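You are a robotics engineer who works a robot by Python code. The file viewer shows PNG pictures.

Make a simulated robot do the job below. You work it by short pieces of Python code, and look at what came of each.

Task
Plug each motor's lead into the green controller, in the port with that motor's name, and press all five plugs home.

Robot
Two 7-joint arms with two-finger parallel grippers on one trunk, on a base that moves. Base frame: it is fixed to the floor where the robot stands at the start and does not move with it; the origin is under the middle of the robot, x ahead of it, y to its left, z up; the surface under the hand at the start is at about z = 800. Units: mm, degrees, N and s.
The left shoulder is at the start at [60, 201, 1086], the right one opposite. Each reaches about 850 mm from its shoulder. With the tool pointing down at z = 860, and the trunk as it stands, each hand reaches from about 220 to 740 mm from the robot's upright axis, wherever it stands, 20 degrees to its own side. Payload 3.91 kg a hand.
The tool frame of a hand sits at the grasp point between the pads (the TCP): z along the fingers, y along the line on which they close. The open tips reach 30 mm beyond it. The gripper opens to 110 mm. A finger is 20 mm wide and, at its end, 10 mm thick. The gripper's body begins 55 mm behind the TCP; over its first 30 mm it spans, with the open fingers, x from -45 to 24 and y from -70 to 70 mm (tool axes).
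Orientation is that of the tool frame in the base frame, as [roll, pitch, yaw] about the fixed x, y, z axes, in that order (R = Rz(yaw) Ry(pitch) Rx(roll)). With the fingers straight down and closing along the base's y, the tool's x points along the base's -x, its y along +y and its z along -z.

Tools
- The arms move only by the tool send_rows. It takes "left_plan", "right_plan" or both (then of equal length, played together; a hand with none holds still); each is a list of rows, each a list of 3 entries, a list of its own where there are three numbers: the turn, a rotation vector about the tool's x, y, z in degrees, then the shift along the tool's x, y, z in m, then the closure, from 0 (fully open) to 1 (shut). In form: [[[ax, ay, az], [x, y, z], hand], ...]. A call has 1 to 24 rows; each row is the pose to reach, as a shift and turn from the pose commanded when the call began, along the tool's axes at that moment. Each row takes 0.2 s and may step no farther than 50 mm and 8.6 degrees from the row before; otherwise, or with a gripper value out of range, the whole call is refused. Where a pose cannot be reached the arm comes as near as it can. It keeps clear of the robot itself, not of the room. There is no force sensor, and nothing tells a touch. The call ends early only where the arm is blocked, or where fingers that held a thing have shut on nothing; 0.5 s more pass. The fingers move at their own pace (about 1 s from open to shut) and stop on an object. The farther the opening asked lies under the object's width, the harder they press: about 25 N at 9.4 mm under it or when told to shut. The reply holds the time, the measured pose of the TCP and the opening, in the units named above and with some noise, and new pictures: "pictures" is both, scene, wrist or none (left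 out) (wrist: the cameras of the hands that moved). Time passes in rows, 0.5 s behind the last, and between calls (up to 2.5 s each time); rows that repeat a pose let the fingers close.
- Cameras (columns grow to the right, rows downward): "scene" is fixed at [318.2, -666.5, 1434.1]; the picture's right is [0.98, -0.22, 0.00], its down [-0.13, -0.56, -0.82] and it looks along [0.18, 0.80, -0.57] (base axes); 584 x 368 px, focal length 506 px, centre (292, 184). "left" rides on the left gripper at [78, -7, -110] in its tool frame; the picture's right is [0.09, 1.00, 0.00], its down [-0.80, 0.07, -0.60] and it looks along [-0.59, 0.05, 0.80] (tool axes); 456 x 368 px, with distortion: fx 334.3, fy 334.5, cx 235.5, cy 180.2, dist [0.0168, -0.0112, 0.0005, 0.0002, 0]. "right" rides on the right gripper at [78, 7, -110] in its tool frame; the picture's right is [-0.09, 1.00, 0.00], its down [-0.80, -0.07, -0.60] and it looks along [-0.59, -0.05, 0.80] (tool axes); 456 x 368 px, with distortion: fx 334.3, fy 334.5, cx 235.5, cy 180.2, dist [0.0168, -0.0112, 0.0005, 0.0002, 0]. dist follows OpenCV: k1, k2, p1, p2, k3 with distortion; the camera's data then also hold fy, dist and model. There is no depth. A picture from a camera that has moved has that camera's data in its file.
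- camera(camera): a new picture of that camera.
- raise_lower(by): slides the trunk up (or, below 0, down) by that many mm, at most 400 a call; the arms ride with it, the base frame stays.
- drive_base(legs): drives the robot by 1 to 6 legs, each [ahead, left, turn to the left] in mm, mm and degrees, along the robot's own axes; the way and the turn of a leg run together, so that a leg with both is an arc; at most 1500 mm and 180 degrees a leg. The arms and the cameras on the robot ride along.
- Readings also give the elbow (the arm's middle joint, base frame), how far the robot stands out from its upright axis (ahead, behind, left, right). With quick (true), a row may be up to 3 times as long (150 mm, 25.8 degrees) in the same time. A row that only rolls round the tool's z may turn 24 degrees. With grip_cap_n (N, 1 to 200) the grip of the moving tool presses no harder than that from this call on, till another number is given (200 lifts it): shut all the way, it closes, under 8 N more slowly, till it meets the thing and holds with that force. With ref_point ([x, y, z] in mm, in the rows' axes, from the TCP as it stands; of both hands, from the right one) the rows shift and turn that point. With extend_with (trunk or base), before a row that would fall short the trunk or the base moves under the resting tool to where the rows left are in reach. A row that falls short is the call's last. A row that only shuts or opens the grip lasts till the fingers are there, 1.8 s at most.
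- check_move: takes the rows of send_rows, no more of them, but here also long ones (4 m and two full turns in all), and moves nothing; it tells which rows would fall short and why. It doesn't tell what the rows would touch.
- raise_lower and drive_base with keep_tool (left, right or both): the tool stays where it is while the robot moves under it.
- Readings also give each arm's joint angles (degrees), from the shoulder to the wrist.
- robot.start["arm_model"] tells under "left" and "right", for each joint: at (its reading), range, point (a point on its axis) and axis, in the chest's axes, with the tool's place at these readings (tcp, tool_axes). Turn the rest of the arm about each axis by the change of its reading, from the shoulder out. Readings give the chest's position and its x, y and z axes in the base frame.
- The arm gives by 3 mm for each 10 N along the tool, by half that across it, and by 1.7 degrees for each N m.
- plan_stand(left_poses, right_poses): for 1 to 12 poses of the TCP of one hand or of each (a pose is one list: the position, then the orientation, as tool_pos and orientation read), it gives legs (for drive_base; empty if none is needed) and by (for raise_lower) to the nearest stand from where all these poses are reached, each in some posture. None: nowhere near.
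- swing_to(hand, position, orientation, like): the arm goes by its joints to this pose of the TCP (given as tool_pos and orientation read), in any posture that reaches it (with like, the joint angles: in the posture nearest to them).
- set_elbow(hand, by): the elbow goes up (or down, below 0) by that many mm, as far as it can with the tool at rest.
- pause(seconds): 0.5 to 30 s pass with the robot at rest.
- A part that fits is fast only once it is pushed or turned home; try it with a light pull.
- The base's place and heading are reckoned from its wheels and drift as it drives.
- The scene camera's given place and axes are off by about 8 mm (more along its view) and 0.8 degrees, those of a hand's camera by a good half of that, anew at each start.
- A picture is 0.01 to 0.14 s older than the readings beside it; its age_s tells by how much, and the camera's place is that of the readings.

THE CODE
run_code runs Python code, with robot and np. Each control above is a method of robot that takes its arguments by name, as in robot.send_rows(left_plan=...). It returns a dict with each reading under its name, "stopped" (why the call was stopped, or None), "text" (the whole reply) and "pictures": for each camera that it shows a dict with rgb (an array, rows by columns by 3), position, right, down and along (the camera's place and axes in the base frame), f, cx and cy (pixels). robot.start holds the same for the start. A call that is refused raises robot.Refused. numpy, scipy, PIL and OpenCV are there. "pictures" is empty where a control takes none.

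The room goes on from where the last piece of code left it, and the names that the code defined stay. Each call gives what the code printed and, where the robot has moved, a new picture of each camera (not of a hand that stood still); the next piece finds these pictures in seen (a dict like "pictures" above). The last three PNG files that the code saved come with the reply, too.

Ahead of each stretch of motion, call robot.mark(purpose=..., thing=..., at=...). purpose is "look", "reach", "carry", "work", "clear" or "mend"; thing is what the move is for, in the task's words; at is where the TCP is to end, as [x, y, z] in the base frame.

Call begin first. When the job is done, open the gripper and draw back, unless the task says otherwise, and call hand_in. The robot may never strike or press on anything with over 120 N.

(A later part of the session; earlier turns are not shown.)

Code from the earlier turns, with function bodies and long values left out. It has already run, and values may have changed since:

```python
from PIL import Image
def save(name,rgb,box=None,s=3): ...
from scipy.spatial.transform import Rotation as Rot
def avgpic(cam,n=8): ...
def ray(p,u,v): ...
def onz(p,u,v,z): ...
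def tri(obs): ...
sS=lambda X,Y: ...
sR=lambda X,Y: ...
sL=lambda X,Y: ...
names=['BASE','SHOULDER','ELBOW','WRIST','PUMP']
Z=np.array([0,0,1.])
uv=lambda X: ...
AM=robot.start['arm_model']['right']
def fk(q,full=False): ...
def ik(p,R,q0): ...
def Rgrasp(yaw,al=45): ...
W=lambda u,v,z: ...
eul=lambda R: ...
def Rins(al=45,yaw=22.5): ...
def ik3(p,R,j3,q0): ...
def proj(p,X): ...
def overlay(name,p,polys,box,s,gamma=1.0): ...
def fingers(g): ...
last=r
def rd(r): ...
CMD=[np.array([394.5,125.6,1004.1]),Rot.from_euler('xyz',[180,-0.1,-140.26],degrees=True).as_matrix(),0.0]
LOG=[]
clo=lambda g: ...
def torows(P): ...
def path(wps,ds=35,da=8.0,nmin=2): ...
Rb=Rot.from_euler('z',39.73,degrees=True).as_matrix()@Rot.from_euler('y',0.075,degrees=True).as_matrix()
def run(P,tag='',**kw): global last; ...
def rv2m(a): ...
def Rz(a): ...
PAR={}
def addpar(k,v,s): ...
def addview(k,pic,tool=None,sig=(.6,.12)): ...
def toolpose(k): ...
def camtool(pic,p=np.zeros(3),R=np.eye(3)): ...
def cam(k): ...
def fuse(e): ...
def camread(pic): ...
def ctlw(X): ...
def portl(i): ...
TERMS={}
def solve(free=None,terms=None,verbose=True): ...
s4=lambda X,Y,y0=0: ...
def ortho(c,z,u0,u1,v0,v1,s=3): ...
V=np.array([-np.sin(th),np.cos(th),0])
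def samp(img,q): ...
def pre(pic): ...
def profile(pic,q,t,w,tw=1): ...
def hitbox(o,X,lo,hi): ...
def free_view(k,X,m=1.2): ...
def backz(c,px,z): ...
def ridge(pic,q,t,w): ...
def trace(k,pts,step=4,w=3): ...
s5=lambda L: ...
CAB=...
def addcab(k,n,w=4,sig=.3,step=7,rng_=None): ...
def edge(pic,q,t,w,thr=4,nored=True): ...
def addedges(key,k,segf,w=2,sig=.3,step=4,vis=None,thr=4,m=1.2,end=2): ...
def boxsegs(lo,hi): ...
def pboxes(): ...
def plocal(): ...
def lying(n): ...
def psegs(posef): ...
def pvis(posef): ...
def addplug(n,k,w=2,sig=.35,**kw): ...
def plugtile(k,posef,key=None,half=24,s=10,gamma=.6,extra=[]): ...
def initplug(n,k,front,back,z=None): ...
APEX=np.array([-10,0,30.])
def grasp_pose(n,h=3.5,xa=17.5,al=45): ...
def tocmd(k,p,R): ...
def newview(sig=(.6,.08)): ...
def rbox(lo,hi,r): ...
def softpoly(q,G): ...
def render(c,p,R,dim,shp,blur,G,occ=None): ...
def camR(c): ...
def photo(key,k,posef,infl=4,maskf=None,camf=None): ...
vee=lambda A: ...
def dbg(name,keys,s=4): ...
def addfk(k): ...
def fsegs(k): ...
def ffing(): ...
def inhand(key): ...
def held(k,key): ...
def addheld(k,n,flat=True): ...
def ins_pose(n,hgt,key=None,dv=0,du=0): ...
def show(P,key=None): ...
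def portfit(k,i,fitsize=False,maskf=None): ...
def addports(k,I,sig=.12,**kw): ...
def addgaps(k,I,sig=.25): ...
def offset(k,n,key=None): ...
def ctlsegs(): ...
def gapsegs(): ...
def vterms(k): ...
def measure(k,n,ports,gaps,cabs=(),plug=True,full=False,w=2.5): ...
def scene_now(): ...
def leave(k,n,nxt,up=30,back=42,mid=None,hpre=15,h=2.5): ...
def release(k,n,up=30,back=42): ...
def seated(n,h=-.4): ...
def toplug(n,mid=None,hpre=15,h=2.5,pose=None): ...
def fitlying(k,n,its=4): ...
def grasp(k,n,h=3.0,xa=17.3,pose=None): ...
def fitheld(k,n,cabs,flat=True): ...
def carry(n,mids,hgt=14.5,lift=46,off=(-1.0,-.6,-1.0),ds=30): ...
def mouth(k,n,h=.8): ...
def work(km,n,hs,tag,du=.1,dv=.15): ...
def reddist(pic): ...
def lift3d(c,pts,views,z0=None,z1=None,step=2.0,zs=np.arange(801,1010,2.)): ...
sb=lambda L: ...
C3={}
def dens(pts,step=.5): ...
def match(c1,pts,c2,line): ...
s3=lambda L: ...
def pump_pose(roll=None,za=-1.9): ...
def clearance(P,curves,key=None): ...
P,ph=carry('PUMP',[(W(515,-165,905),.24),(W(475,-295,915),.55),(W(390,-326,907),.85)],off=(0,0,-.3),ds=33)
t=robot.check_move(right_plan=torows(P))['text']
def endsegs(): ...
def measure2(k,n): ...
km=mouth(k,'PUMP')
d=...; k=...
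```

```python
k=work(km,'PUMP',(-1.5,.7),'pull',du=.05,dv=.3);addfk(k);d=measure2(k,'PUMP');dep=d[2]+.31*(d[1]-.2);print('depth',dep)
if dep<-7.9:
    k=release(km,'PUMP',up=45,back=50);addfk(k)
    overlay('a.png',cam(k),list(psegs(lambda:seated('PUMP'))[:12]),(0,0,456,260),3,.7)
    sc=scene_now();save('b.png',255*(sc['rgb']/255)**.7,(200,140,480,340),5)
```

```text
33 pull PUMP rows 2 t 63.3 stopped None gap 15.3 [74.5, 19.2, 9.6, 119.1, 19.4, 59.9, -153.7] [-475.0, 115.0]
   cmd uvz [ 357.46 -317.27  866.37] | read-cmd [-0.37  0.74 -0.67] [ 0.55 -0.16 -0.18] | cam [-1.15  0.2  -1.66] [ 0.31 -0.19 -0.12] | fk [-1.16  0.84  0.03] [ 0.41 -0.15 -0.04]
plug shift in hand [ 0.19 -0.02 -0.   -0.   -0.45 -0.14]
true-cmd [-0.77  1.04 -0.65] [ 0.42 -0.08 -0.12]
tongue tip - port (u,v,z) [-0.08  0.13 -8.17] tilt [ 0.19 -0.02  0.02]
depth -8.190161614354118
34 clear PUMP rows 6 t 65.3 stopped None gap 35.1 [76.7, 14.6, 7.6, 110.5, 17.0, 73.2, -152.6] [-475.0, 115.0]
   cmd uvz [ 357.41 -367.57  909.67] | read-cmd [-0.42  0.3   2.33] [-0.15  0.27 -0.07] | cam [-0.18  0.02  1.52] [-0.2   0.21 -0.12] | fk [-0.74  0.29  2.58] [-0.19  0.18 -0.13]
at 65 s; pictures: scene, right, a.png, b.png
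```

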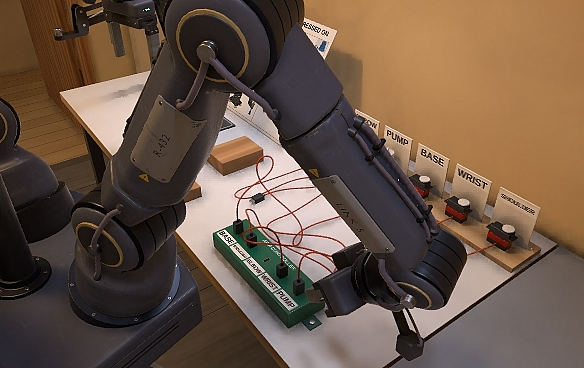

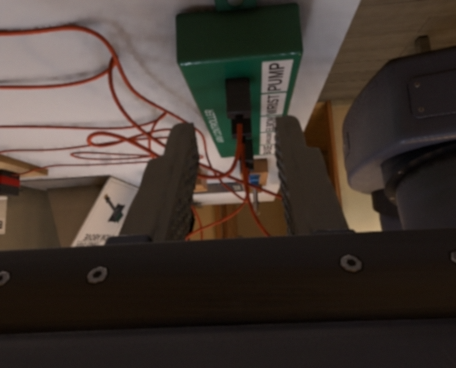

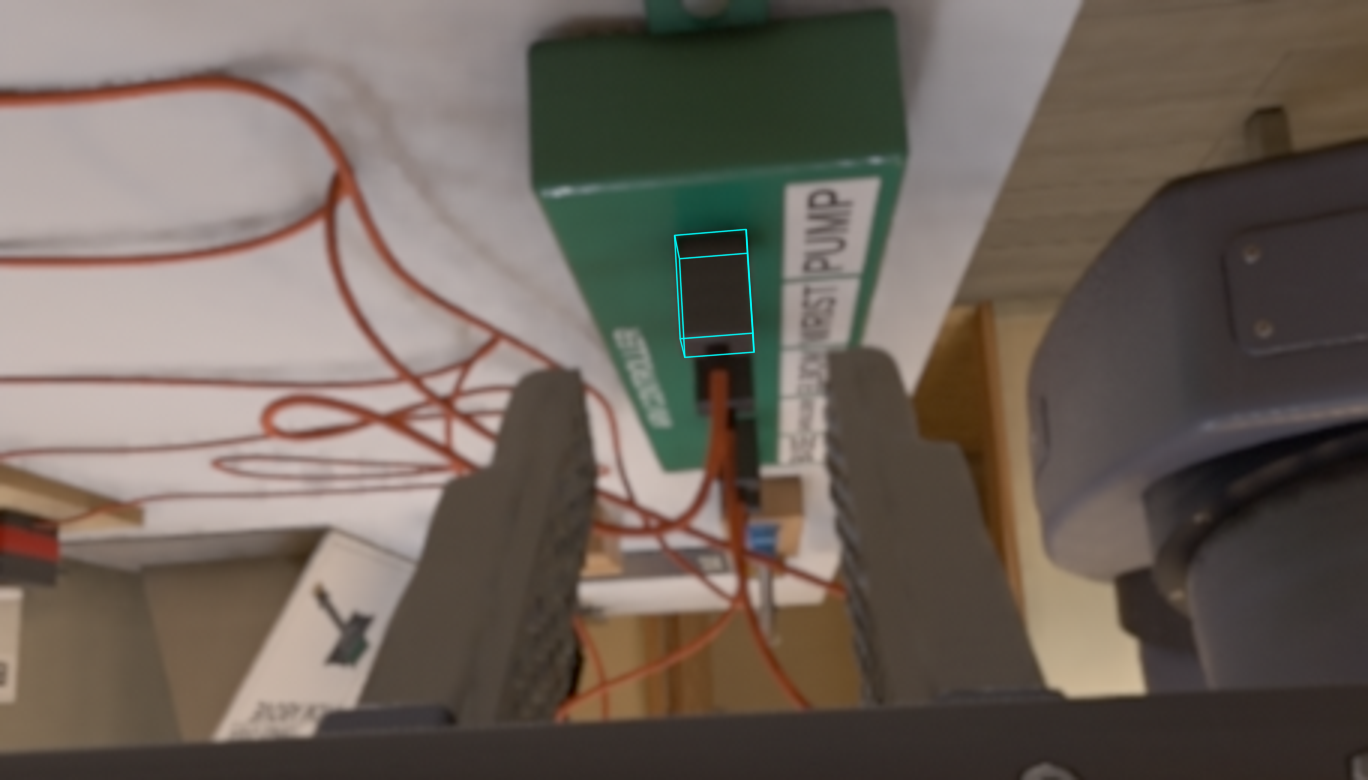

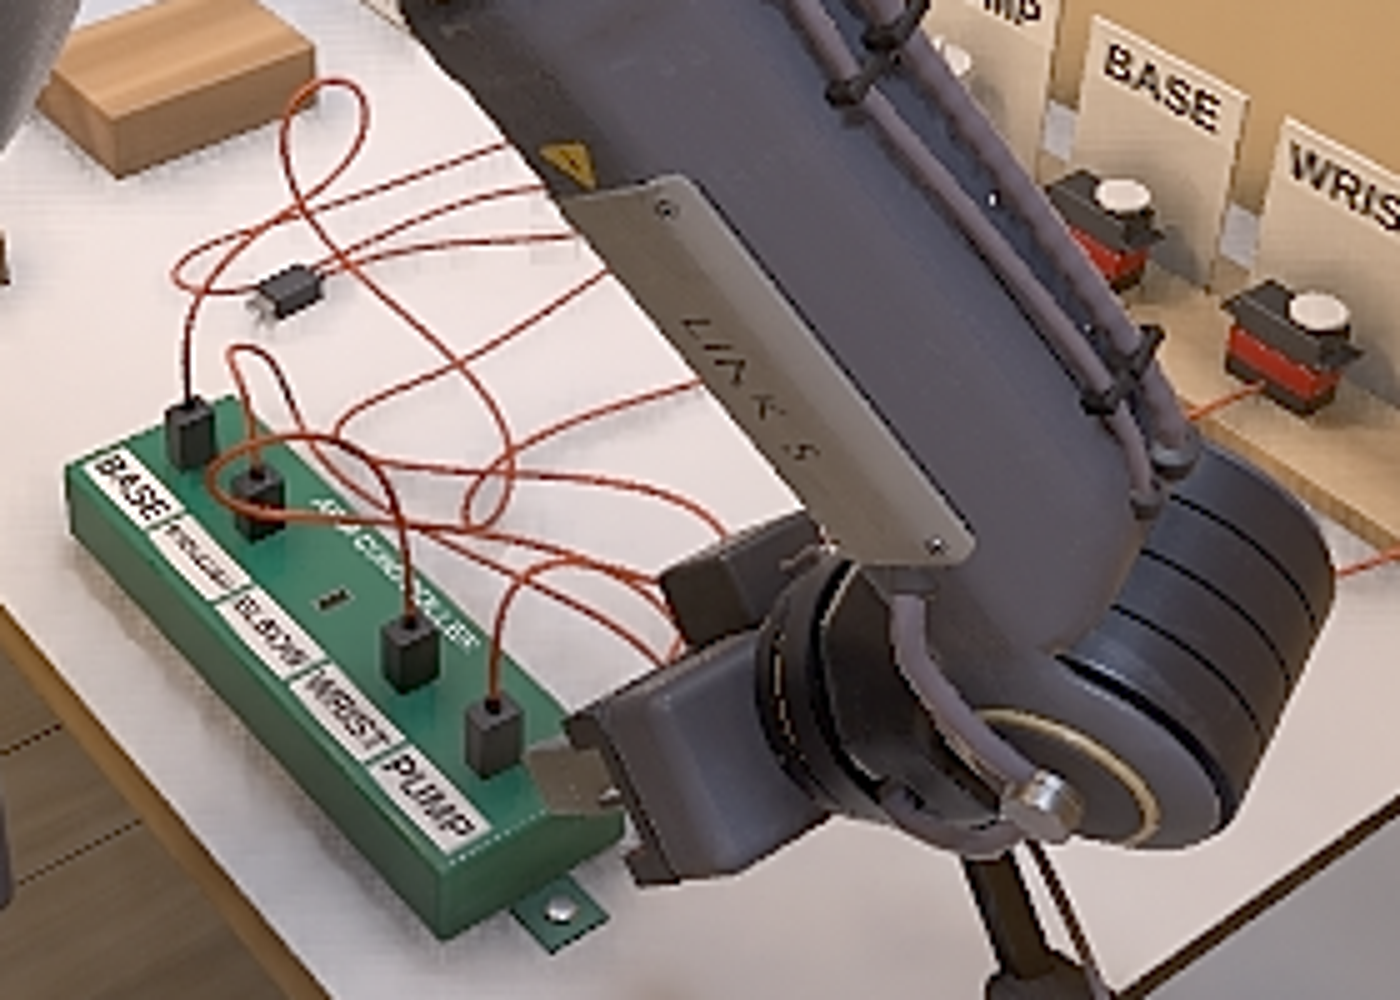

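```python
for w in (3,1.5):
    addedges('end',34,endsegs,w=w,step=8);addedges('ctl',34,ctlsegs,w=w,step=10);solve(free=[('v',34)],terms=vterms(34),verbose=False)
print('pump up');a=match(sc,sb([(497,650),(508,600),(535,572),(575,561),(620,570),(655,585)]),cam(34),s3([(720,370),(716,450),(695,510),(650,530),(595,522),(530,498),(460,465),(390,422),(320,400),(275,407)]))
print('pump back');b=match(sc,sb([(725,533),(680,500),(600,480),(520,475),(440,472),(385,463)]),cam(34),s3([(266,420),(285,436),(340,428),(400,412),(460,395),(515,387),(560,392)]))
C3['PUMP']=np.array(a+b)
C3['BASE']=lift3d(sc,sb([(187,395),(190,330),(212,280),(255,232),(300,203),(348,160),(366,112),(335,81),(302,98),(285,145),(300,205),(345,262),(410,320),(462,368),(498,415),(510,470),(500,515),(480,527),(468,505),(490,463),(540,432),(600,408)]),[29,30,33,34],z0=865,z1=802)
print([uv(x).round().astype(int).tolist() for x in C3['BASE'][::5]])
def densify(X): return np.concatenate([np.linspace(a,b,5) for a,b in zip(X[:-1],X[1:])])
C3['WRIST']=densify([W(*x) for x in [(357,-245,865),(356,-242,909),(346,-240,930),(335,-225,935),(322,-200,920),(318,-192,904),(313,-213,911),(349,-226,895),(390,-238,877),(415,-252,864),(445,-275,830)]])
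C3['SHOULDER']=densify([W(*x) for x in [(357,-153,865),(358,-150,881),(358,-137,889),(370,-124,890),(382,-107,876),(401,-95,850),(406,-103,828),(403,-130,822),(424,-213,819)]])
pg,Rg=grasp_pose('ELBOW',h=3.5)
for al in (45,52):
  pg,Rg=grasp_pose('ELBOW',h=3.5,al=al)
  for lean,yaw in (('+v',0),('-v',180)):
    Ri=Rins(al,PAR['ctl'][3]+yaw);pi=ctlw(portl(2))[0]-Ri@(APEX+Rgrasp(0,al).T@[-17.3,0,2.4])
    print(al,lean);clearance([(pi+Z*h,Ri,1) for h in (80,60,40,20,10,0)],C3,'E')
    mid=Rg@rv2m(Rot.from_matrix(Rg.T@Ri).as_rotvec(degrees=True)*.5)
    print(robot.check_move(right_plan=torows([(W(520,-200,940),Rg,.7),(pg,Rg,.7),(pg+Z*60,Rg,1),(W(470,-120,1000),mid,1),(pi+Z*90,Ri,1),(pi,Ri,1)]))['text'])
    for j3 in (-35,-20,0): print(ik3(Rb.T@(pi-[44.6,-8.6,1030.4]),Rb.T@Ri,j3,np.array(AM['at']))[0].round(0))
```

```text
pump up
   [ 359. -289.  882.] 0.3
   [ 367. -284.  894.] 0.3
   [ 381. -279.  894.] 0.2
   [ 400. -276.  886.] 0.2
   [ 414. -282.  879.] 0.0
   [ 422. -290.  874.] 0.1
pump back
   [ 466. -275.  862.] 2.6
   [ 467. -250.  858.] 0.1
   [ 465. -210.  842.] 0.2
   [ 455. -176.  826.] 0.0
   [ 442. -143.  812.] 0.1
   [ 432. -120.  805.] 0.1
[[358, -105, 866], [360, -103, 884], [370, -100, 900], [385, -96, 909], [401, -96, 917], [422, -91, 917], [454, -67, 907], [487, -31, 897], [501, 14, 885], [493, 31, 865], [482, 23, 849], [476, 2, 839], [475, -21, 831], [468, -58, 838], [463, -92, 845], [462, -118, 845], [467, -133, 834], [458, -161, 837], [450, -176, 827], [441, -176, 811], [451, -151, 802], [472, -143, 806], [493, -143, 807], [515, -142, 804]]
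45 +v
BASE [53 35 20  6  0  0]
WRIST [10  8 11 20 27 33]
SHOULDER [46 32 23  9  2  0]
PUMP [70 65 67 74 74 72]
every row is in reach
[-52.  49. -35. 130. -34.  52. 159.]
[-39.  44. -20. 130. -44.  59. 170.]
[-22.  42.   0. 130. -53.  69. 179.]
45 -v
BASE [80 76 76 76 73 69]
WRIST [0 0 0 0 0 0]
SHOULDER [48 35 29 28 32 38]
PUMP [66 51 34 14  4  0]
every row is in reach
[ -95. -132.  -35.  132.  -76.  132.  -38.]
[  36.   18.  -20.  132.   38.   52. -161.]
[  54.   17.    0.  132.   32.   48. -155.]
52 +v
BASE [64 46 31 19 13  7]
WRIST [10  8 11 17 23 28]
SHOULDER [46 34 25 14  8  2]
PUMP [71 67 69 76 74 72]
every row is in reach
[-50.  42. -35. 133. -36.  48. 157.]
[-37.  38. -20. 133. -45.  55. 167.]
[-20.  36.   0. 133. -53.  64. 176.]
52 -v
BASE [81 78 78 77 74 70]
WRIST [0 0 0 0 0 0]
SHOULDER [48 36 30 30 34 40]
PUMP [67 57 44 24 14  6]
every row is in reach
[ -99. -129.  -35.  134.  -78.  135.  -33.]
[  31.   14.  -20.  134.   33.   45. -153.]
[  49.   13.    0.  134.   28.   43. -147.]
at 65 s; pictures: scene
```

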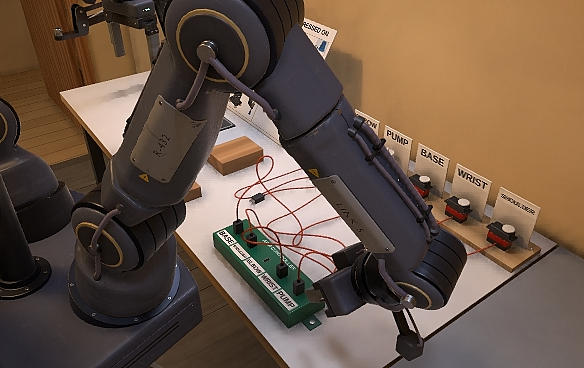

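```python
for t in list(TERMS):
    if t[0]=='flat' or (isinstance(t[0],tuple) and t[0][0]=='h'): TERMS.pop(t)
AL=52;Rh0=Rgrasp(0,AL).T
def Rport(s): return Rz(PAR['ctl'][3])@np.array([[0,s,0],[0,0,s],[1,0,0.]])
def seated(n,h=-.4): return ctlw(portl(names.index(n))+[0,0,h])[0],Rport(-1)
def ins_pose(n,hgt,key=None,dv=0,du=0):
    pp=ctlw(portl(names.index(n))+[du,dv,hgt])[0];a,b=inhand(key or n);R=Rport(1)@b.T;return pp-R@a,R
def offset(k,n,key=None):
    p,R=held(k,key or n);tip=p-R[:,0]*PAR['dim'][3]
    d=Rz(PAR['ctl'][3]).T@(tip-ctlw(portl(names.index(n)))[0]);print('tongue tip - port (u,v,z)',d,'tilt',uv(vee(R@Rport(1).T)));return d
C3['BASE']=densify([W(*x) for x in [(358,-105,866),(360,-103,884),(370,-100,900),(401,-96,917),(445,-95,935),(440,-95,955),(405,-100,935),(412,-98,905),(433,-97,881),(449,-114,861),(462,-149,836),(450,-176,809)]])
C3['PUMP']=densify(np.insert(C3['PUMP'],6,W(455,-300,862),0))
P,pg=toplug('ELBOW',mid=[(W(475,-345,942),.38),(W(548,-200,942),.74),(W(522,-45,892),.96)],pose=grasp_pose('ELBOW',h=3.6,al=AL))
clearance(P,C3);t=robot.check_move(right_plan=torows(P))['text'];print(len(P),t);show(P[-9:]);assert 'every row' in t
robot.mark(purpose='reach',thing='plug of the ELBOW motor lead',at=pg.tolist())
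run(P,'pregrasp ELBOW');k=newview();addfk(k)
overlay('a.png',cam(k),list(psegs(lambda:lying('ELBOW'))),(0,0,456,260),3,.7)
sc=scene_now();save('b.png',255*(sc['rgb']/255)**.7,(200,140,480,340),5)
```

```text
BASE [196 198 200 197 190 180 166 149 130 115 108  96  80  73  73  64  64  74  81]
WRIST [ 98 102 104 101  99  94  88  85  89 105 125 140 151 162 176 191 204 213 213]
SHOULDER [154 159 162 160 156 149 139 130 127 129 140 149 140 128 118 104  91  85  85]
PUMP [ 56  60  67  66  64  61  59  60  66  73  86 100 105 109 111 108  99  95  95]
19 every row is in reach
[ 544. -209.  942.] tips z 907.0 body low [ 636. -247.  951.] wrist [ 650. -210. 1117.] 
[ 554. -176.  940.] tips z 906.0 body low [ 644. -219.  945.] wrist [ 673. -170. 1106.] 
[ 553. -142.  932.] tips z 900.0 body low [ 640. -190.  935.] wrist [ 683. -132. 1091.] 
[ 547. -109.  922.] tips z 891.0 body low [ 632. -161.  923.] wrist [ 686.  -96. 1072.] 
[537. -78. 910.] tips z 880.0 body low [ 620. -134.  909.] wrist [ 684.  -64. 1052.] 
[524. -49. 895.] tips z 866.0 body low [ 605. -108.  894.] wrist [ 677.  -34. 1030.] 
[508. -26. 875.] tips z 847.0 body low [587. -87. 873.] wrist [ 666.  -10. 1005.] 
[494. -11. 856.] tips z 829.0 body low [572. -73. 854.] wrist [654.   5. 983.] 
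[486.  -4. 846.] tips z 820.0 body low [564. -67. 845.] wrist [647.  11. 972.] 
35 pregrasp ELBOW rows 19 t 69.6 stopped None gap 35.1 [-3.0, 66.3, 3.8, 67.0, -3.3, 97.9, 27.3] [-475.0, 115.0]
   cmd uvz [486.26  -3.94 846.11] | read-cmd [-0.48  1.47 -0.71] [-0.18 -0.02  0.06] | cam [-1.97 -0.64 -1.08] [-0.16 -0.02  0.13] | fk [-3.08  0.03  1.21] [-0.14 -0.17  0.16]
at 70 s; pictures: scene, right, a.png, b.png
```

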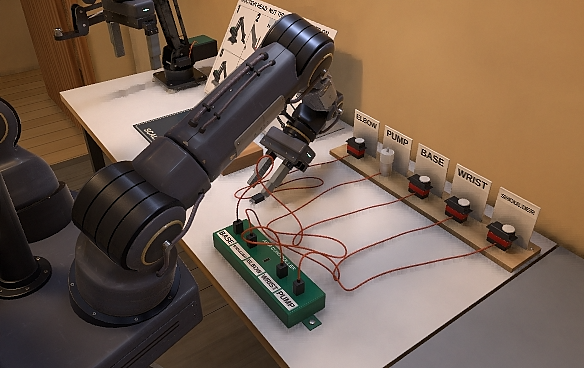

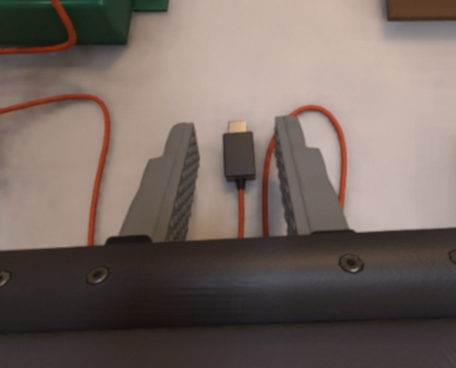

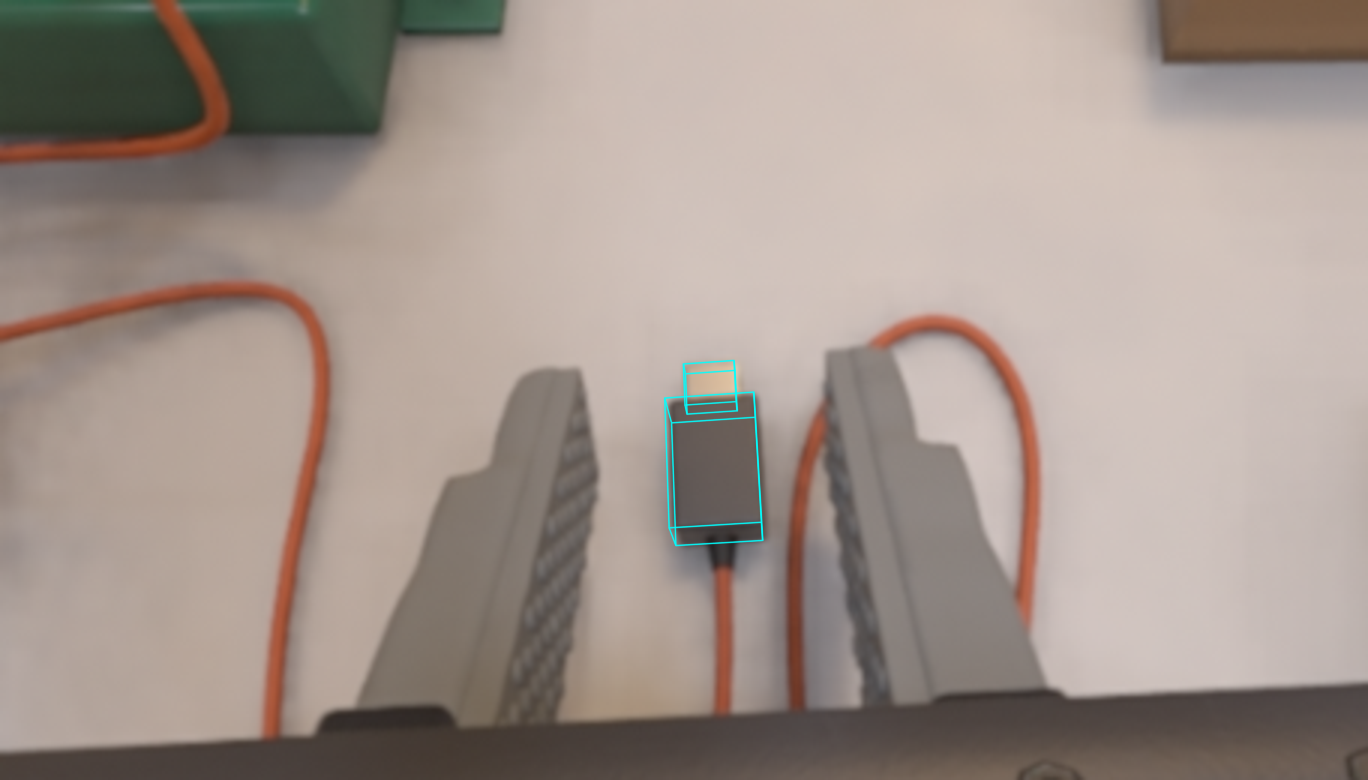

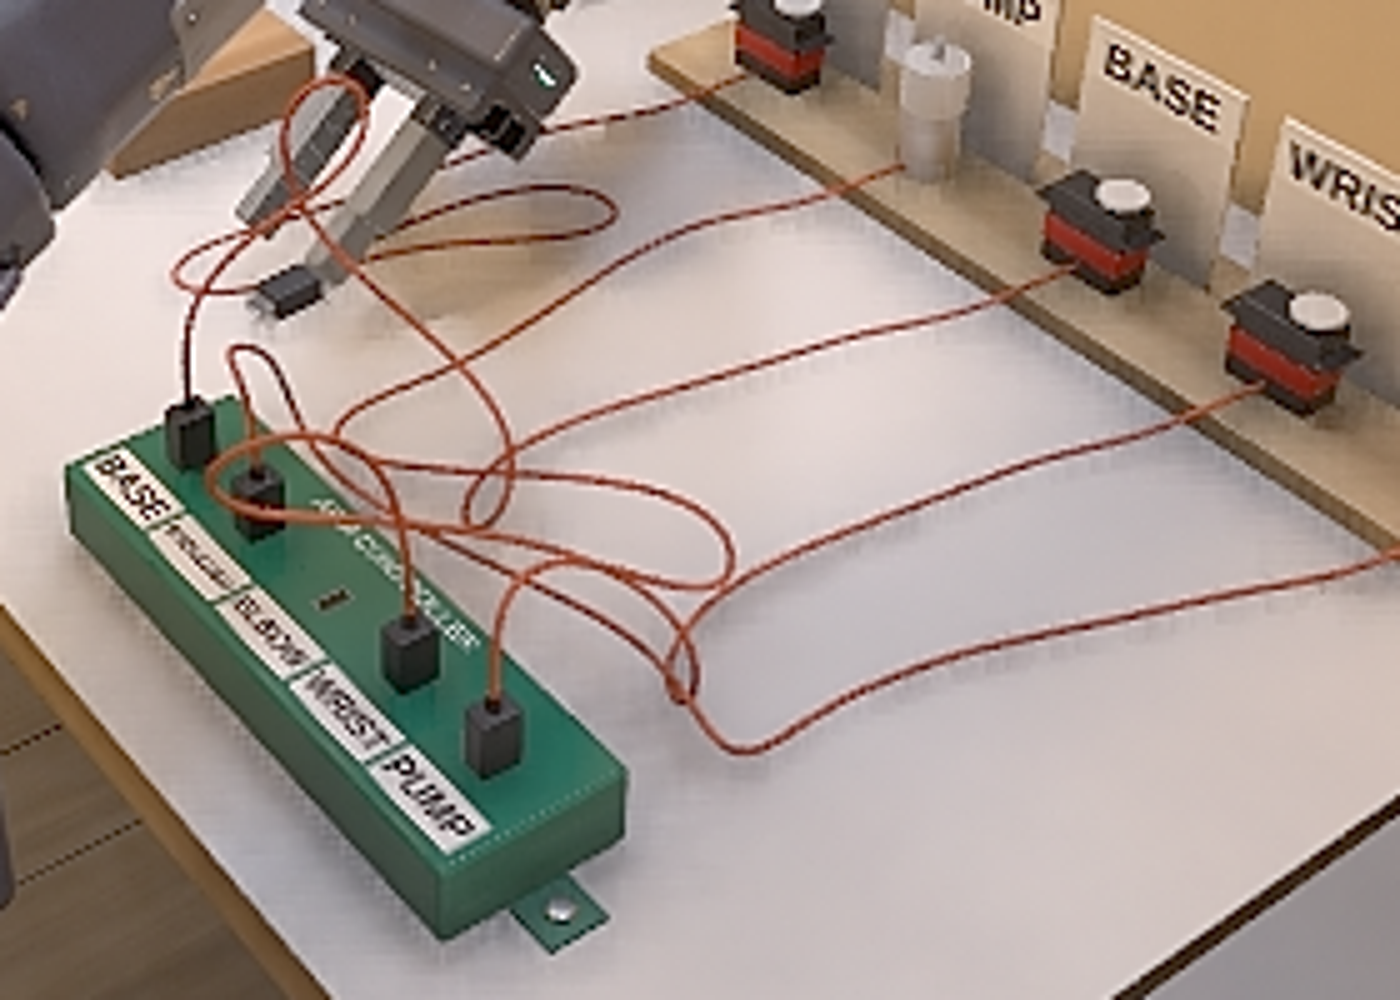

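```python
addcab(k,'E',3);addcab(k,'Ef',3);fitlying(k,'ELBOW')
CAB['P2']=(k,trace(k,s3([(290,298),(312,325),(322,380),(312,460),(293,560),(280,640),(274,710)])))
k=grasp(k,'ELBOW',pose=grasp_pose('ELBOW',h=3.6,xa=16.5,al=AL));fitheld(k,'ELBOW',['E','P2'])
```

```text
ELBOW [416.29 174.78  29.31  -0.07  -0.45   0.06] rms 3.5915695596100345 true-cmd [-1.34 -0.09 -1.08]
step [  0.33   0.05 -14.82] [0.16 0.03 0.02]
36 grasp ELBOW rows 3 t 70.8 stopped None gap 15.2 [-2.5, 68.0, 3.6, 66.1, -3.6, 96.9, 26.5] [-475.0, 115.0]
   cmd uvz [486.59  -3.89 831.29] | read-cmd [ 0.23  0.31 -0.09] [-0.01 -0.32  0.05] | cam [-1.12 -0.53  1.27] [ 0.05 -0.05  0.01] | fk [-1.61  0.04  2.04] [ 0.05 -0.28  0.14]
in hand [-17.61   0.07   1.14   0.02   0.21   0.14] rms 3.9912167275394745 true-cmd [-0.2   0.29 -0.06]
at 71 s; pictures: scene, right, a.png
```

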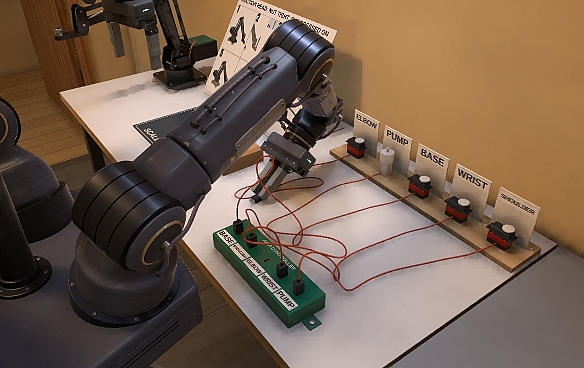

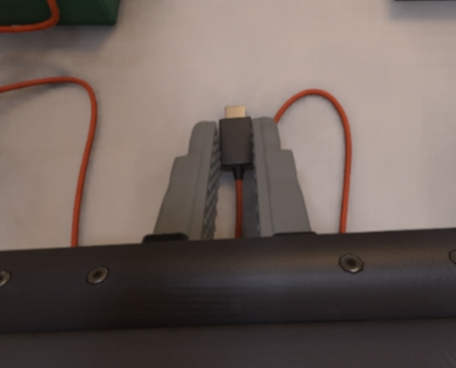

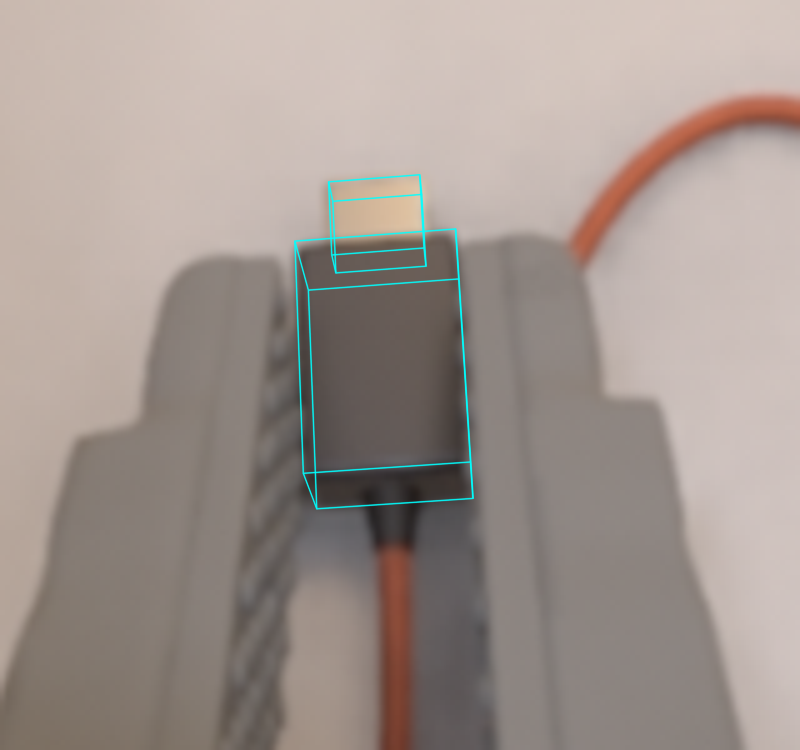

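```python
pt,Rt=ins_pose('ELBOW',24);print(uv(pt))
P,ph=carry('ELBOW',[(W(480,-50,985),.42),(W(410,-140,1018),.78),(W(362,-166,965),.98)],hgt=24,off=(0,0,0),ds=33)
t=robot.check_move(right_plan=torows(P))['text'];print(len(P),t);clearance(P,C3,'ELBOW');show(P,'ELBOW');print(uv(np.array(last['left_tool_pos'])))
```

```text
[ 356.94 -172.68  893.2 ]
19 every row is in reach
BASE [79 64 61 50 40 34 28 23  8  3 20 36 53 63 64 42 23 10  3]
WRIST [211 210 203 199 197 193 189 180 166 148 129 109  91  72  48  26  10  12  16]
SHOULDER [ 84  82  88  93  99 105 108 106 101  94  88  86  86  78  66  48  33  22  15]
PUMP [ 95 103 114 123 131 139 146 149 150 148 147 147 134 120 104  83  70  71  75]
[486.  -5. 849.] tips z 822.0 body low [552.  70. 848.] wrist [644.   9. 979.] [444.  -9. 823.] lead dir [1.   0.07 0.02]
[486.  -9. 881.] tips z 852.0 body low [556.  61. 880.] wrist [ 636.    3. 1020.] [445. -12. 853.] lead dir [1.   0.01 0.08]
[486. -15. 910.] tips z 879.0 body low [562.  49. 910.] wrist [ 625.   -4. 1060.] [447. -17. 879.] lead dir [ 0.98 -0.06  0.16]
[486. -22. 934.] tips z 900.0 body low [567.  35. 935.] wrist [ 613.  -11. 1094.] [450. -23. 899.] lead dir [ 0.96 -0.13  0.25]
[485. -30. 953.] tips z 919.0 body low [571.  21. 958.] wrist [ 599.  -16. 1123.] [453. -31. 916.] lead dir [ 0.92 -0.18  0.35]
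[484. -38. 969.] tips z 934.0 body low [573.   6. 978.] wrist [ 585.  -19. 1147.] [455. -39. 929.] lead dir [ 0.87 -0.23  0.44]
[481. -47. 982.] tips z 946.0 body low [573. -10. 995.] wrist [ 568.  -23. 1166.] [455. -49. 940.] lead dir [ 0.81 -0.26  0.53]
[476. -58. 991.] tips z 956.0 body low [ 569.  -28. 1010.] wrist [ 549.  -26. 1180.] [453. -62. 947.] lead dir [ 0.74 -0.28  0.62]
[ 465.  -74. 1000.] tips z 965.0 body low [ 559.  -50. 1024.] wrist [ 526.  -33. 1191.] [446. -79. 954.] lead dir [ 0.65 -0.29  0.7 ]
[ 452.  -93. 1007.] tips z 973.0 body low [ 502.  -21. 1034.] wrist [ 500.  -42. 1200.] [ 436. -100.  961.] lead dir [ 0.57 -0.29  0.77]
[ 436. -112. 1013.] tips z 978.0 body low [ 491.  -42. 1039.] wrist [ 473.  -49. 1205.] [ 424. -122.  966.] lead dir [ 0.48 -0.27  0.84]
[ 421. -129. 1017.] tips z 982.0 body low [ 479.  -63. 1042.] wrist [ 447.  -55. 1206.] [ 411. -142.  970.] lead dir [ 0.38 -0.24  0.89]
[ 407. -143. 1018.] tips z 983.0 body low [ 468.  -79. 1043.] wrist [ 424.  -56. 1202.] [ 400. -158.  971.] lead dir [ 0.28 -0.2   0.94]
[ 391. -152. 1009.] tips z 975.0 body low [ 456.  -91. 1035.] wrist [ 401.  -52. 1188.] [ 387. -170.  963.] lead dir [ 0.19 -0.14  0.97]
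[ 375. -159.  992.] tips z 960.0 body low [ 442. -102. 1019.] wrist [ 379.  -46. 1163.] [ 373. -181.  948.] lead dir [ 0.1  -0.08  0.99]
[ 362. -166.  964.] tips z 934.0 body low [ 431. -112.  992.] wrist [ 363.  -43. 1128.] [ 362. -190.  921.] lead dir [ 0.03 -0.02  1.  ]
[ 358. -171.  932.] tips z 902.0 body low [ 428. -117.  961.] wrist [ 359.  -45. 1094.] [ 358. -196.  889.] lead dir [ 0.01 -0.01  1.  ]
[ 357. -172.  906.] tips z 876.0 body low [ 287. -119.  935.] wrist [ 357.  -46. 1068.] [ 357. -198.  863.] lead dir [ 0. -0.  1.]
[ 357. -173.  893.] tips z 863.0 body low [ 287. -120.  922.] wrist [ 357.  -46. 1054.] [ 357. -198.  850.] lead dir [ 0. -0.  1.]
[ 358.92  281.25 1068.3 ]
at 71 s; pictures: scene
```

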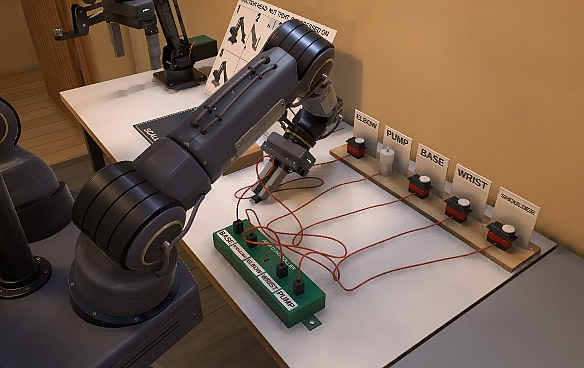

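```python
P,ph=carry('ELBOW',[(W(508,-80,975),.42),(W(440,-168,1005),.78)],hgt=92,off=(-4,-6,0),ds=33)
t=robot.check_move(right_plan=torows(P))['text'];print(len(P),t);clearance(P,C3,'ELBOW');assert 'every row' in t
robot.mark(purpose='carry',thing='plug of the ELBOW motor lead',at=ins_pose('ELBOW',9)[0].tolist())
run(P,'high ELBOW');k=newview();addfk(k)
overlay('a.png',cam(k),[ctlw(portl(2))]+[s for n in ('BASE','SHOULDER','WRIST') for s in psegs(lambda:seated(n))[:12]],(0,0,456,260),3,.7)
sc=scene_now();save('b.png',255*(sc['rgb']/255)**.7,(160,60,440,340),4)
```

```text
17 every row is in reach
BASE [78 63 58 45 36 35 32 25 25 34 48 62 72 73 61 46 41]
WRIST [211 209 202 197 192 187 181 172 156 139 123 108  94  75  50  33  24]
SHOULDER [ 84  82  86  92  99 106 110 109 106 103 100 100 100  89  70  54  48]
PUMP [ 94 101 109 115 123 131 133 132 128 124 120 118 112 100  88  82  81]
37 high ELBOW rows 17 t 74.7 stopped None gap 15.2 [-46.0, 20.7, -22.1, 129.1, -38.3, 74.6, 156.2] [-475.0, 115.0]
   cmd uvz [ 360.94 -166.68  961.2 ] | read-cmd [-1.33  0.2  -0.8 ] [ 0.23  0.09 -0.16] | cam [-0.71 -0.64 -1.81] [ 0.33  0.1  -0.12] | fk [-2.06 -0.79 -0.26] [ 0.16  0.01 -0.04]
at 75 s; pictures: scene, right, a.png, b.png
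```

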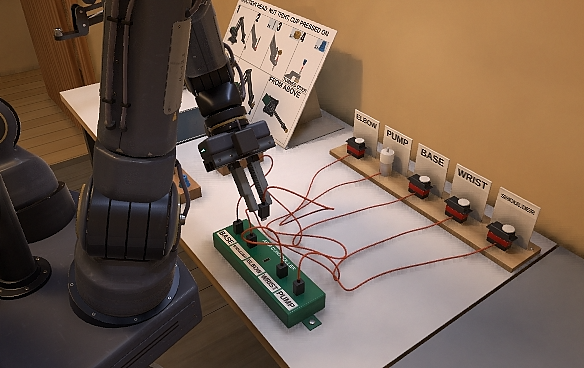

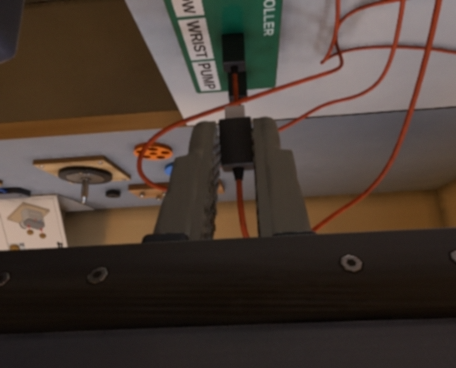

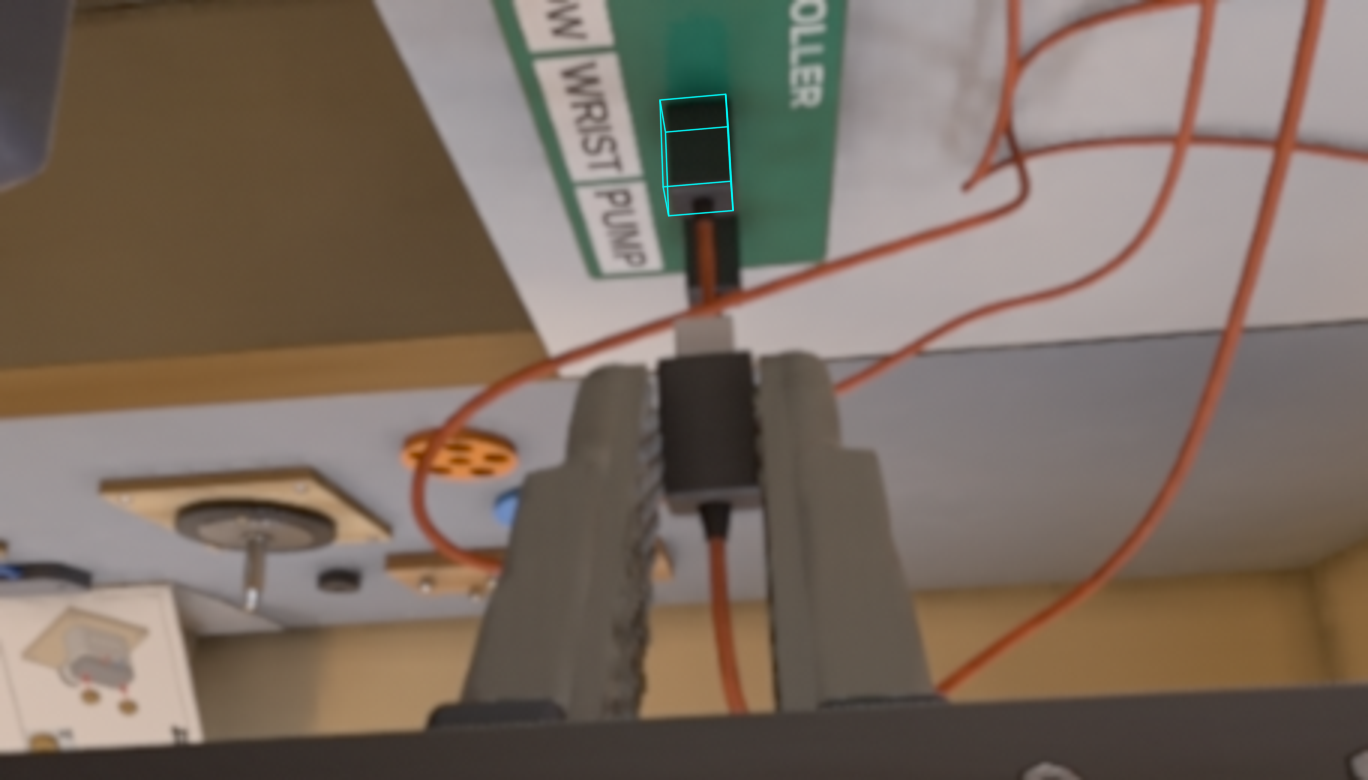

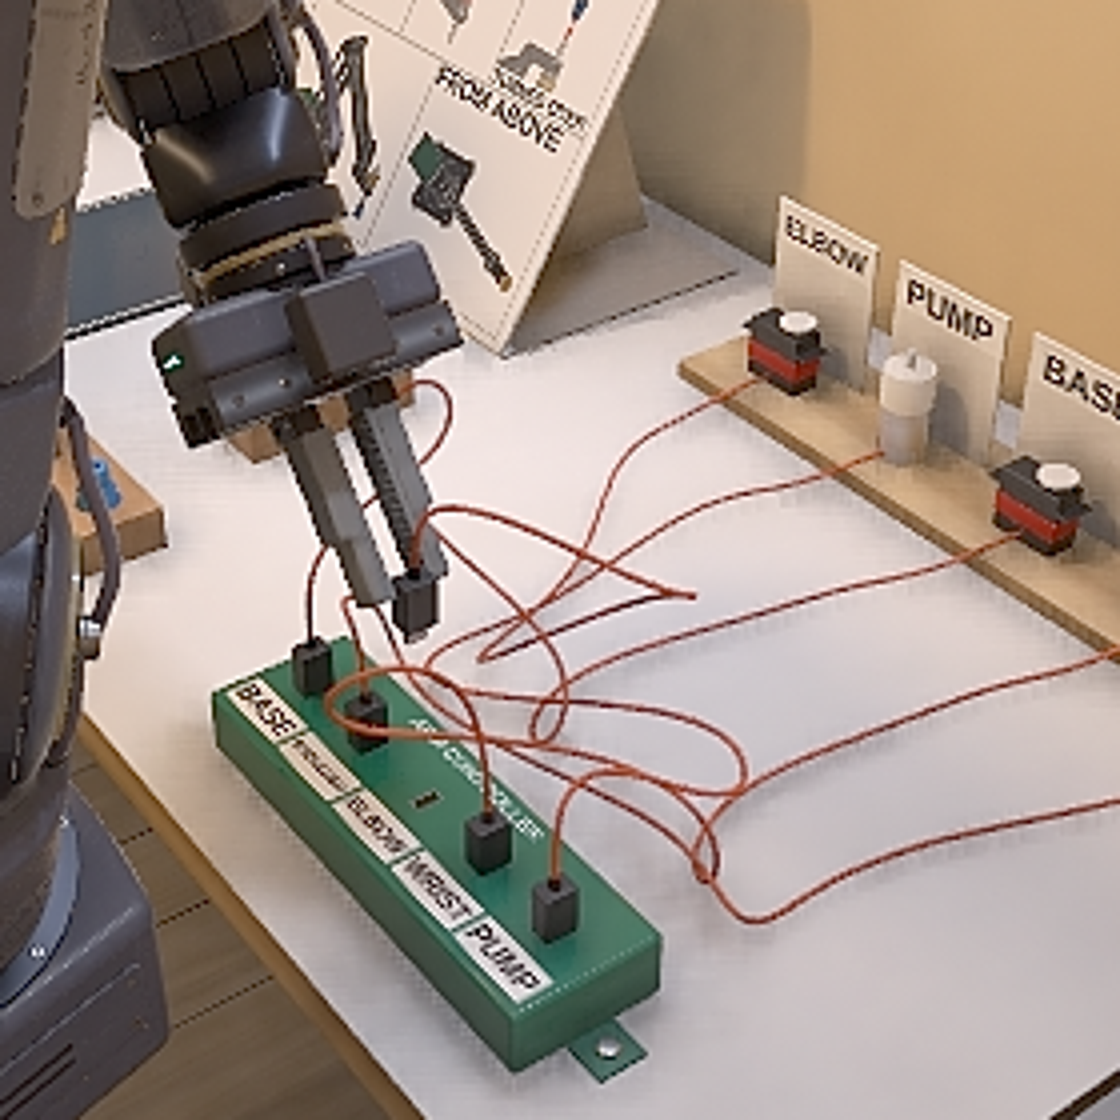

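```python
for w in (3,1.5):
    addedges('ctl',k,ctlsegs,w=w,step=8);addedges('end',k,endsegs,w=w,step=8);addgaps(k,[2,3]);solve(free=[('v',k)],terms=vterms(k),verbose=False)
offset(k,'ELBOW')
b=match(sc,sb([(212,478),(235,503),(270,512),(310,516),(355,519),(400,521)]),cam(k),s3([(495,566),(440,545),(417,490),(440,435),(510,382),(600,345),(700,310),(820,272),(930,235),(1010,205)]))
assert max(uv(x)[1] for x in b[3:])<-212
pc,Rc_=tocmd(k,*ins_pose('ELBOW',26,dv=.2));m=(pc+CMD[0])/2+V*2
P=path([(m,Rc_,1),(pc,Rc_,1)],ds=20);t=robot.check_move(right_plan=torows(P))['text'];print(len(P),t);assert 'every row' in t
robot.mark(purpose='carry',thing='plug of the ELBOW motor lead',at=pc.tolist())
run(P,'hover ELBOW');k=newview();addfk(k)
overlay('a.png',cam(k),[ctlw(portl(2))]+[s for n in ('SHOULDER','WRIST') for s in psegs(lambda:seated(n))[:12]],(0,0,456,260),3,.7)
sc=scene_now();overlay('b.png',sc,[ctlw(portl(2))],(200,160,340,300),7,.7)
```

```text
tongue tip - port (u,v,z) [ 2.12  5.51 81.91] tilt [ 0.29  0.2  -0.01]
   [ 305. -214.  926.] 0.2
   [ 310. -219.  917.] 0.2
   [ 303. -251.  940.] 0.2
   [ 334. -224.  903.] 0.2
   [ 348. -228.  896.] 0.3
   [ 363. -231.  890.] 0.3
5 every row is in reach
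38 hover ELBOW rows 5 t 76.2 stopped None gap 15.2 [-42.1, 32.6, -23.2, 132.5, -41.8, 59.8, 162.6] [-475.0, 115.0]
   cmd uvz [ 358.65 -171.77  897.27] | read-cmd [ 0.81  1.2  -1.17] [ 0.12 -0.1  -0.06] | cam [ 0.86 -0.46 -0.9 ] [ 0.08 -0.03 -0.06] | fk [-0.01 -0.63 -0.26] [ 0.12 -0.15 -0.1 ]
at 76 s; pictures: scene, right, a.png, b.png
```

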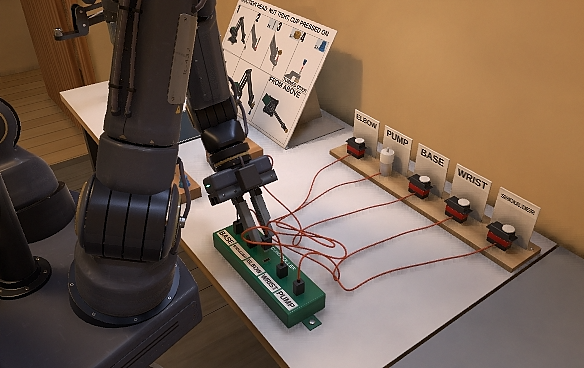

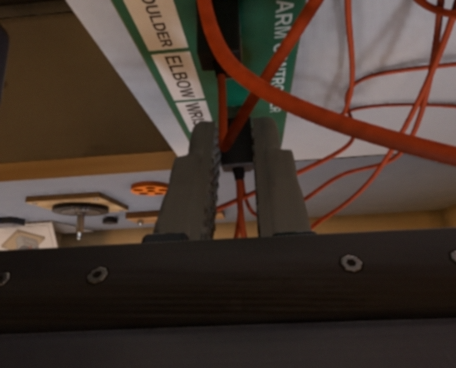

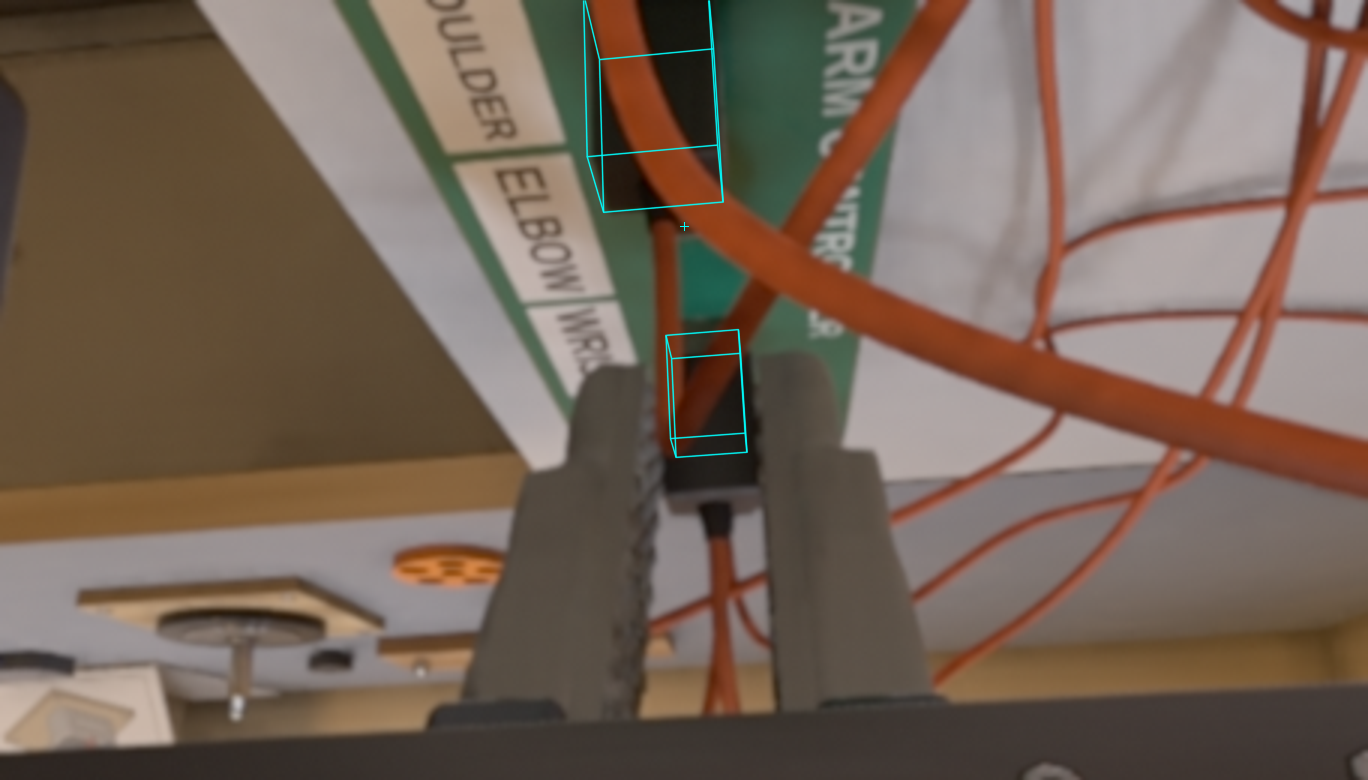

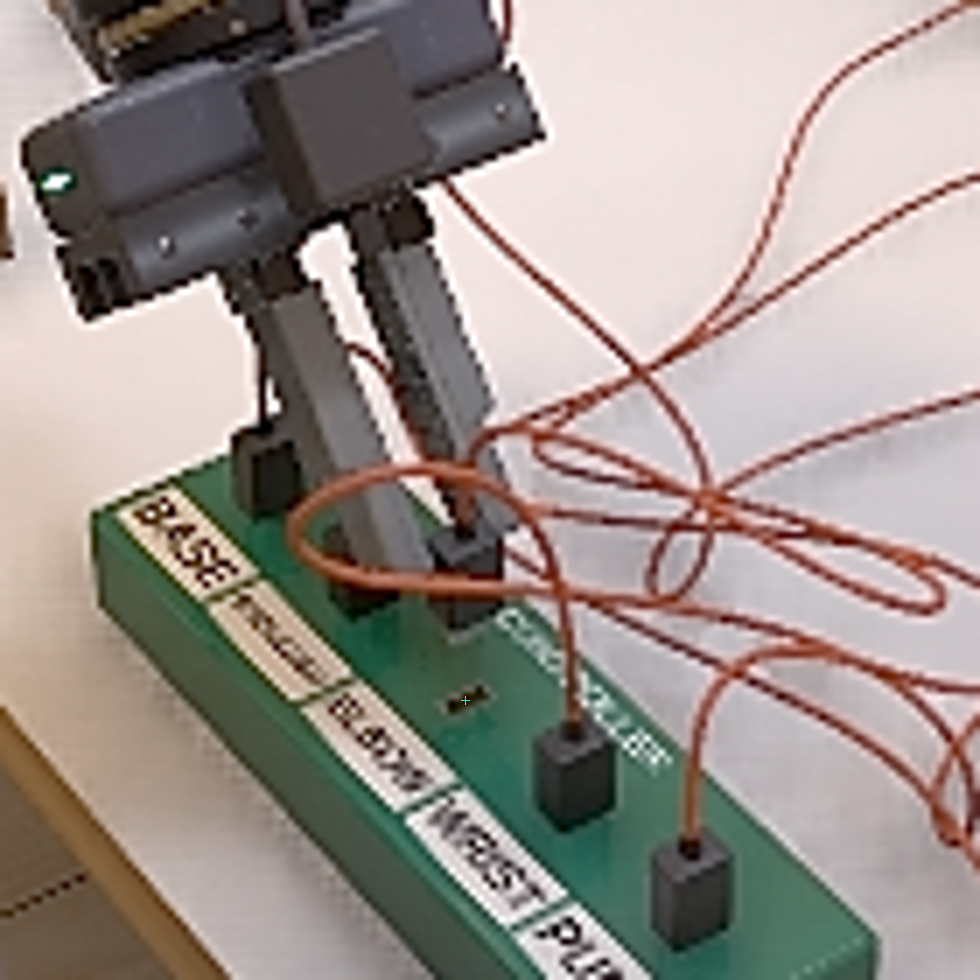

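```python
key=('ELBOW',37);addpar(('h',key),PAR['h','ELBOW'],[1.5,.15,.1,.1,.6,.3])
for it in range(3):
    photo(('h',key),37,lambda:held(37,key));solve(free=[('h',key)],terms=[(('h',key),37)],verbose=False)
TERMS.pop((('h',key),37));print(PAR['h','ELBOW'],PAR['h',key]);PAR['h','ELBOW']=PAR['h',key].copy()
def farsegs(): return ctlw([[PAR['end'][1],v,-1] for a in range(-110,90,40) for v in (a,a+40)]).reshape(-1,2,3)
def measure3(k):
    for w in (4,2,1.5):
        addedges('ctl',k,ctlsegs,w=w,step=8);addedges('far',k,farsegs,w=w,step=12,sig=.5)
        if w<4: addgaps(k,[0,1,2],sig=.2)
        solve(free=[('v',k)],terms=vterms(k),verbose=[('v',k)] if w==1.5 else False)
    print('true-cmd',uv(toolpose(k)[0]-LOG[k]['cmd'][0]));d=offset(k,'ELBOW')
    overlay('a.png',cam(k),[ctlw(portl(2))]+list(gapsegs())+list(psegs(lambda:held(k,'ELBOW'))),(100,0,330,200),4,.6)
    sc=scene_now();overlay('b.png',sc,list(psegs(lambda:held(k,'ELBOW')))+list(psegs(lambda:seated('WRIST'))[:12]),(250,232,310,298),11,.6)
    a=np.array(Image.open('b.png'));save('b.png',255*(sc['rgb']/255)**.6,(250,232,310,298),11);Image.fromarray(np.hstack([a,np.array(Image.open('b.png'))])).save('b.png')
    return d
d=measure3(k);assert np.hypot(*d[:2])<4
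pc,Rc_=tocmd(k,*ins_pose('ELBOW',8.8,dv=-.2))
robot.mark(purpose='carry',thing='plug of the ELBOW motor lead',at=pc.tolist())
run(path([(pc,Rc_,1)],ds=9),'mouth ELBOW');km=newview();addfk(km);d=measure3(km)
```

```text
[-17.61   0.07   1.14   0.02   0.21   0.14] [-17.42  -0.02   1.12   0.03  -0.16   0.46]
('v', 38) [-0.47 -0.51 -0.3  -0.04  0.04 -0.05] +- [0.08 0.2  0.15 0.05 0.06 0.04]
{('fk', 38): 1.23, ('gap', 38): 0.86, ('ctl', 38): 0.37, ('far', 38): 1.78}
true-cmd [ 0.2   0.09 -1.34]
tongue tip - port (u,v,z) [ 1.92  0.85 19.09] tilt [-0.49  0.15  0.08]
39 mouth ELBOW rows 4 t 77.3 stopped None gap 15.2 [-41.4, 35.7, -23.5, 133.5, -43.0, 55.6, 164.9] [-475.0, 115.0]
   cmd uvz [ 356.64 -173.18  879.31] | read-cmd [ 0.94 -0.17 -0.71] [-0.08 -0.11 -0.06] | cam [ 0.61 -0.93 -0.45] [ 0.01 -0.14 -0.06] | fk [-0.44 -0.64  1.13] [-0.01 -0.23  0.01]
('v', 39) [-1.17 -0.46  0.2  -0.13  0.05  0.06] +- [0.07 0.17 0.09 0.05 0.06 0.04]
{('fk', 39): 1.57, ('gap', 39): 3.01, ('ctl', 39): 0.76, ('far', 39): 1.32}
true-cmd [-0.48 -0.5  -0.38]
tongue tip - port (u,v,z) [-0.62 -0.95  1.97] tilt [-0.21 -0.01  0.11]
at 77 s; pictures: scene, right, a.png, b.png
```

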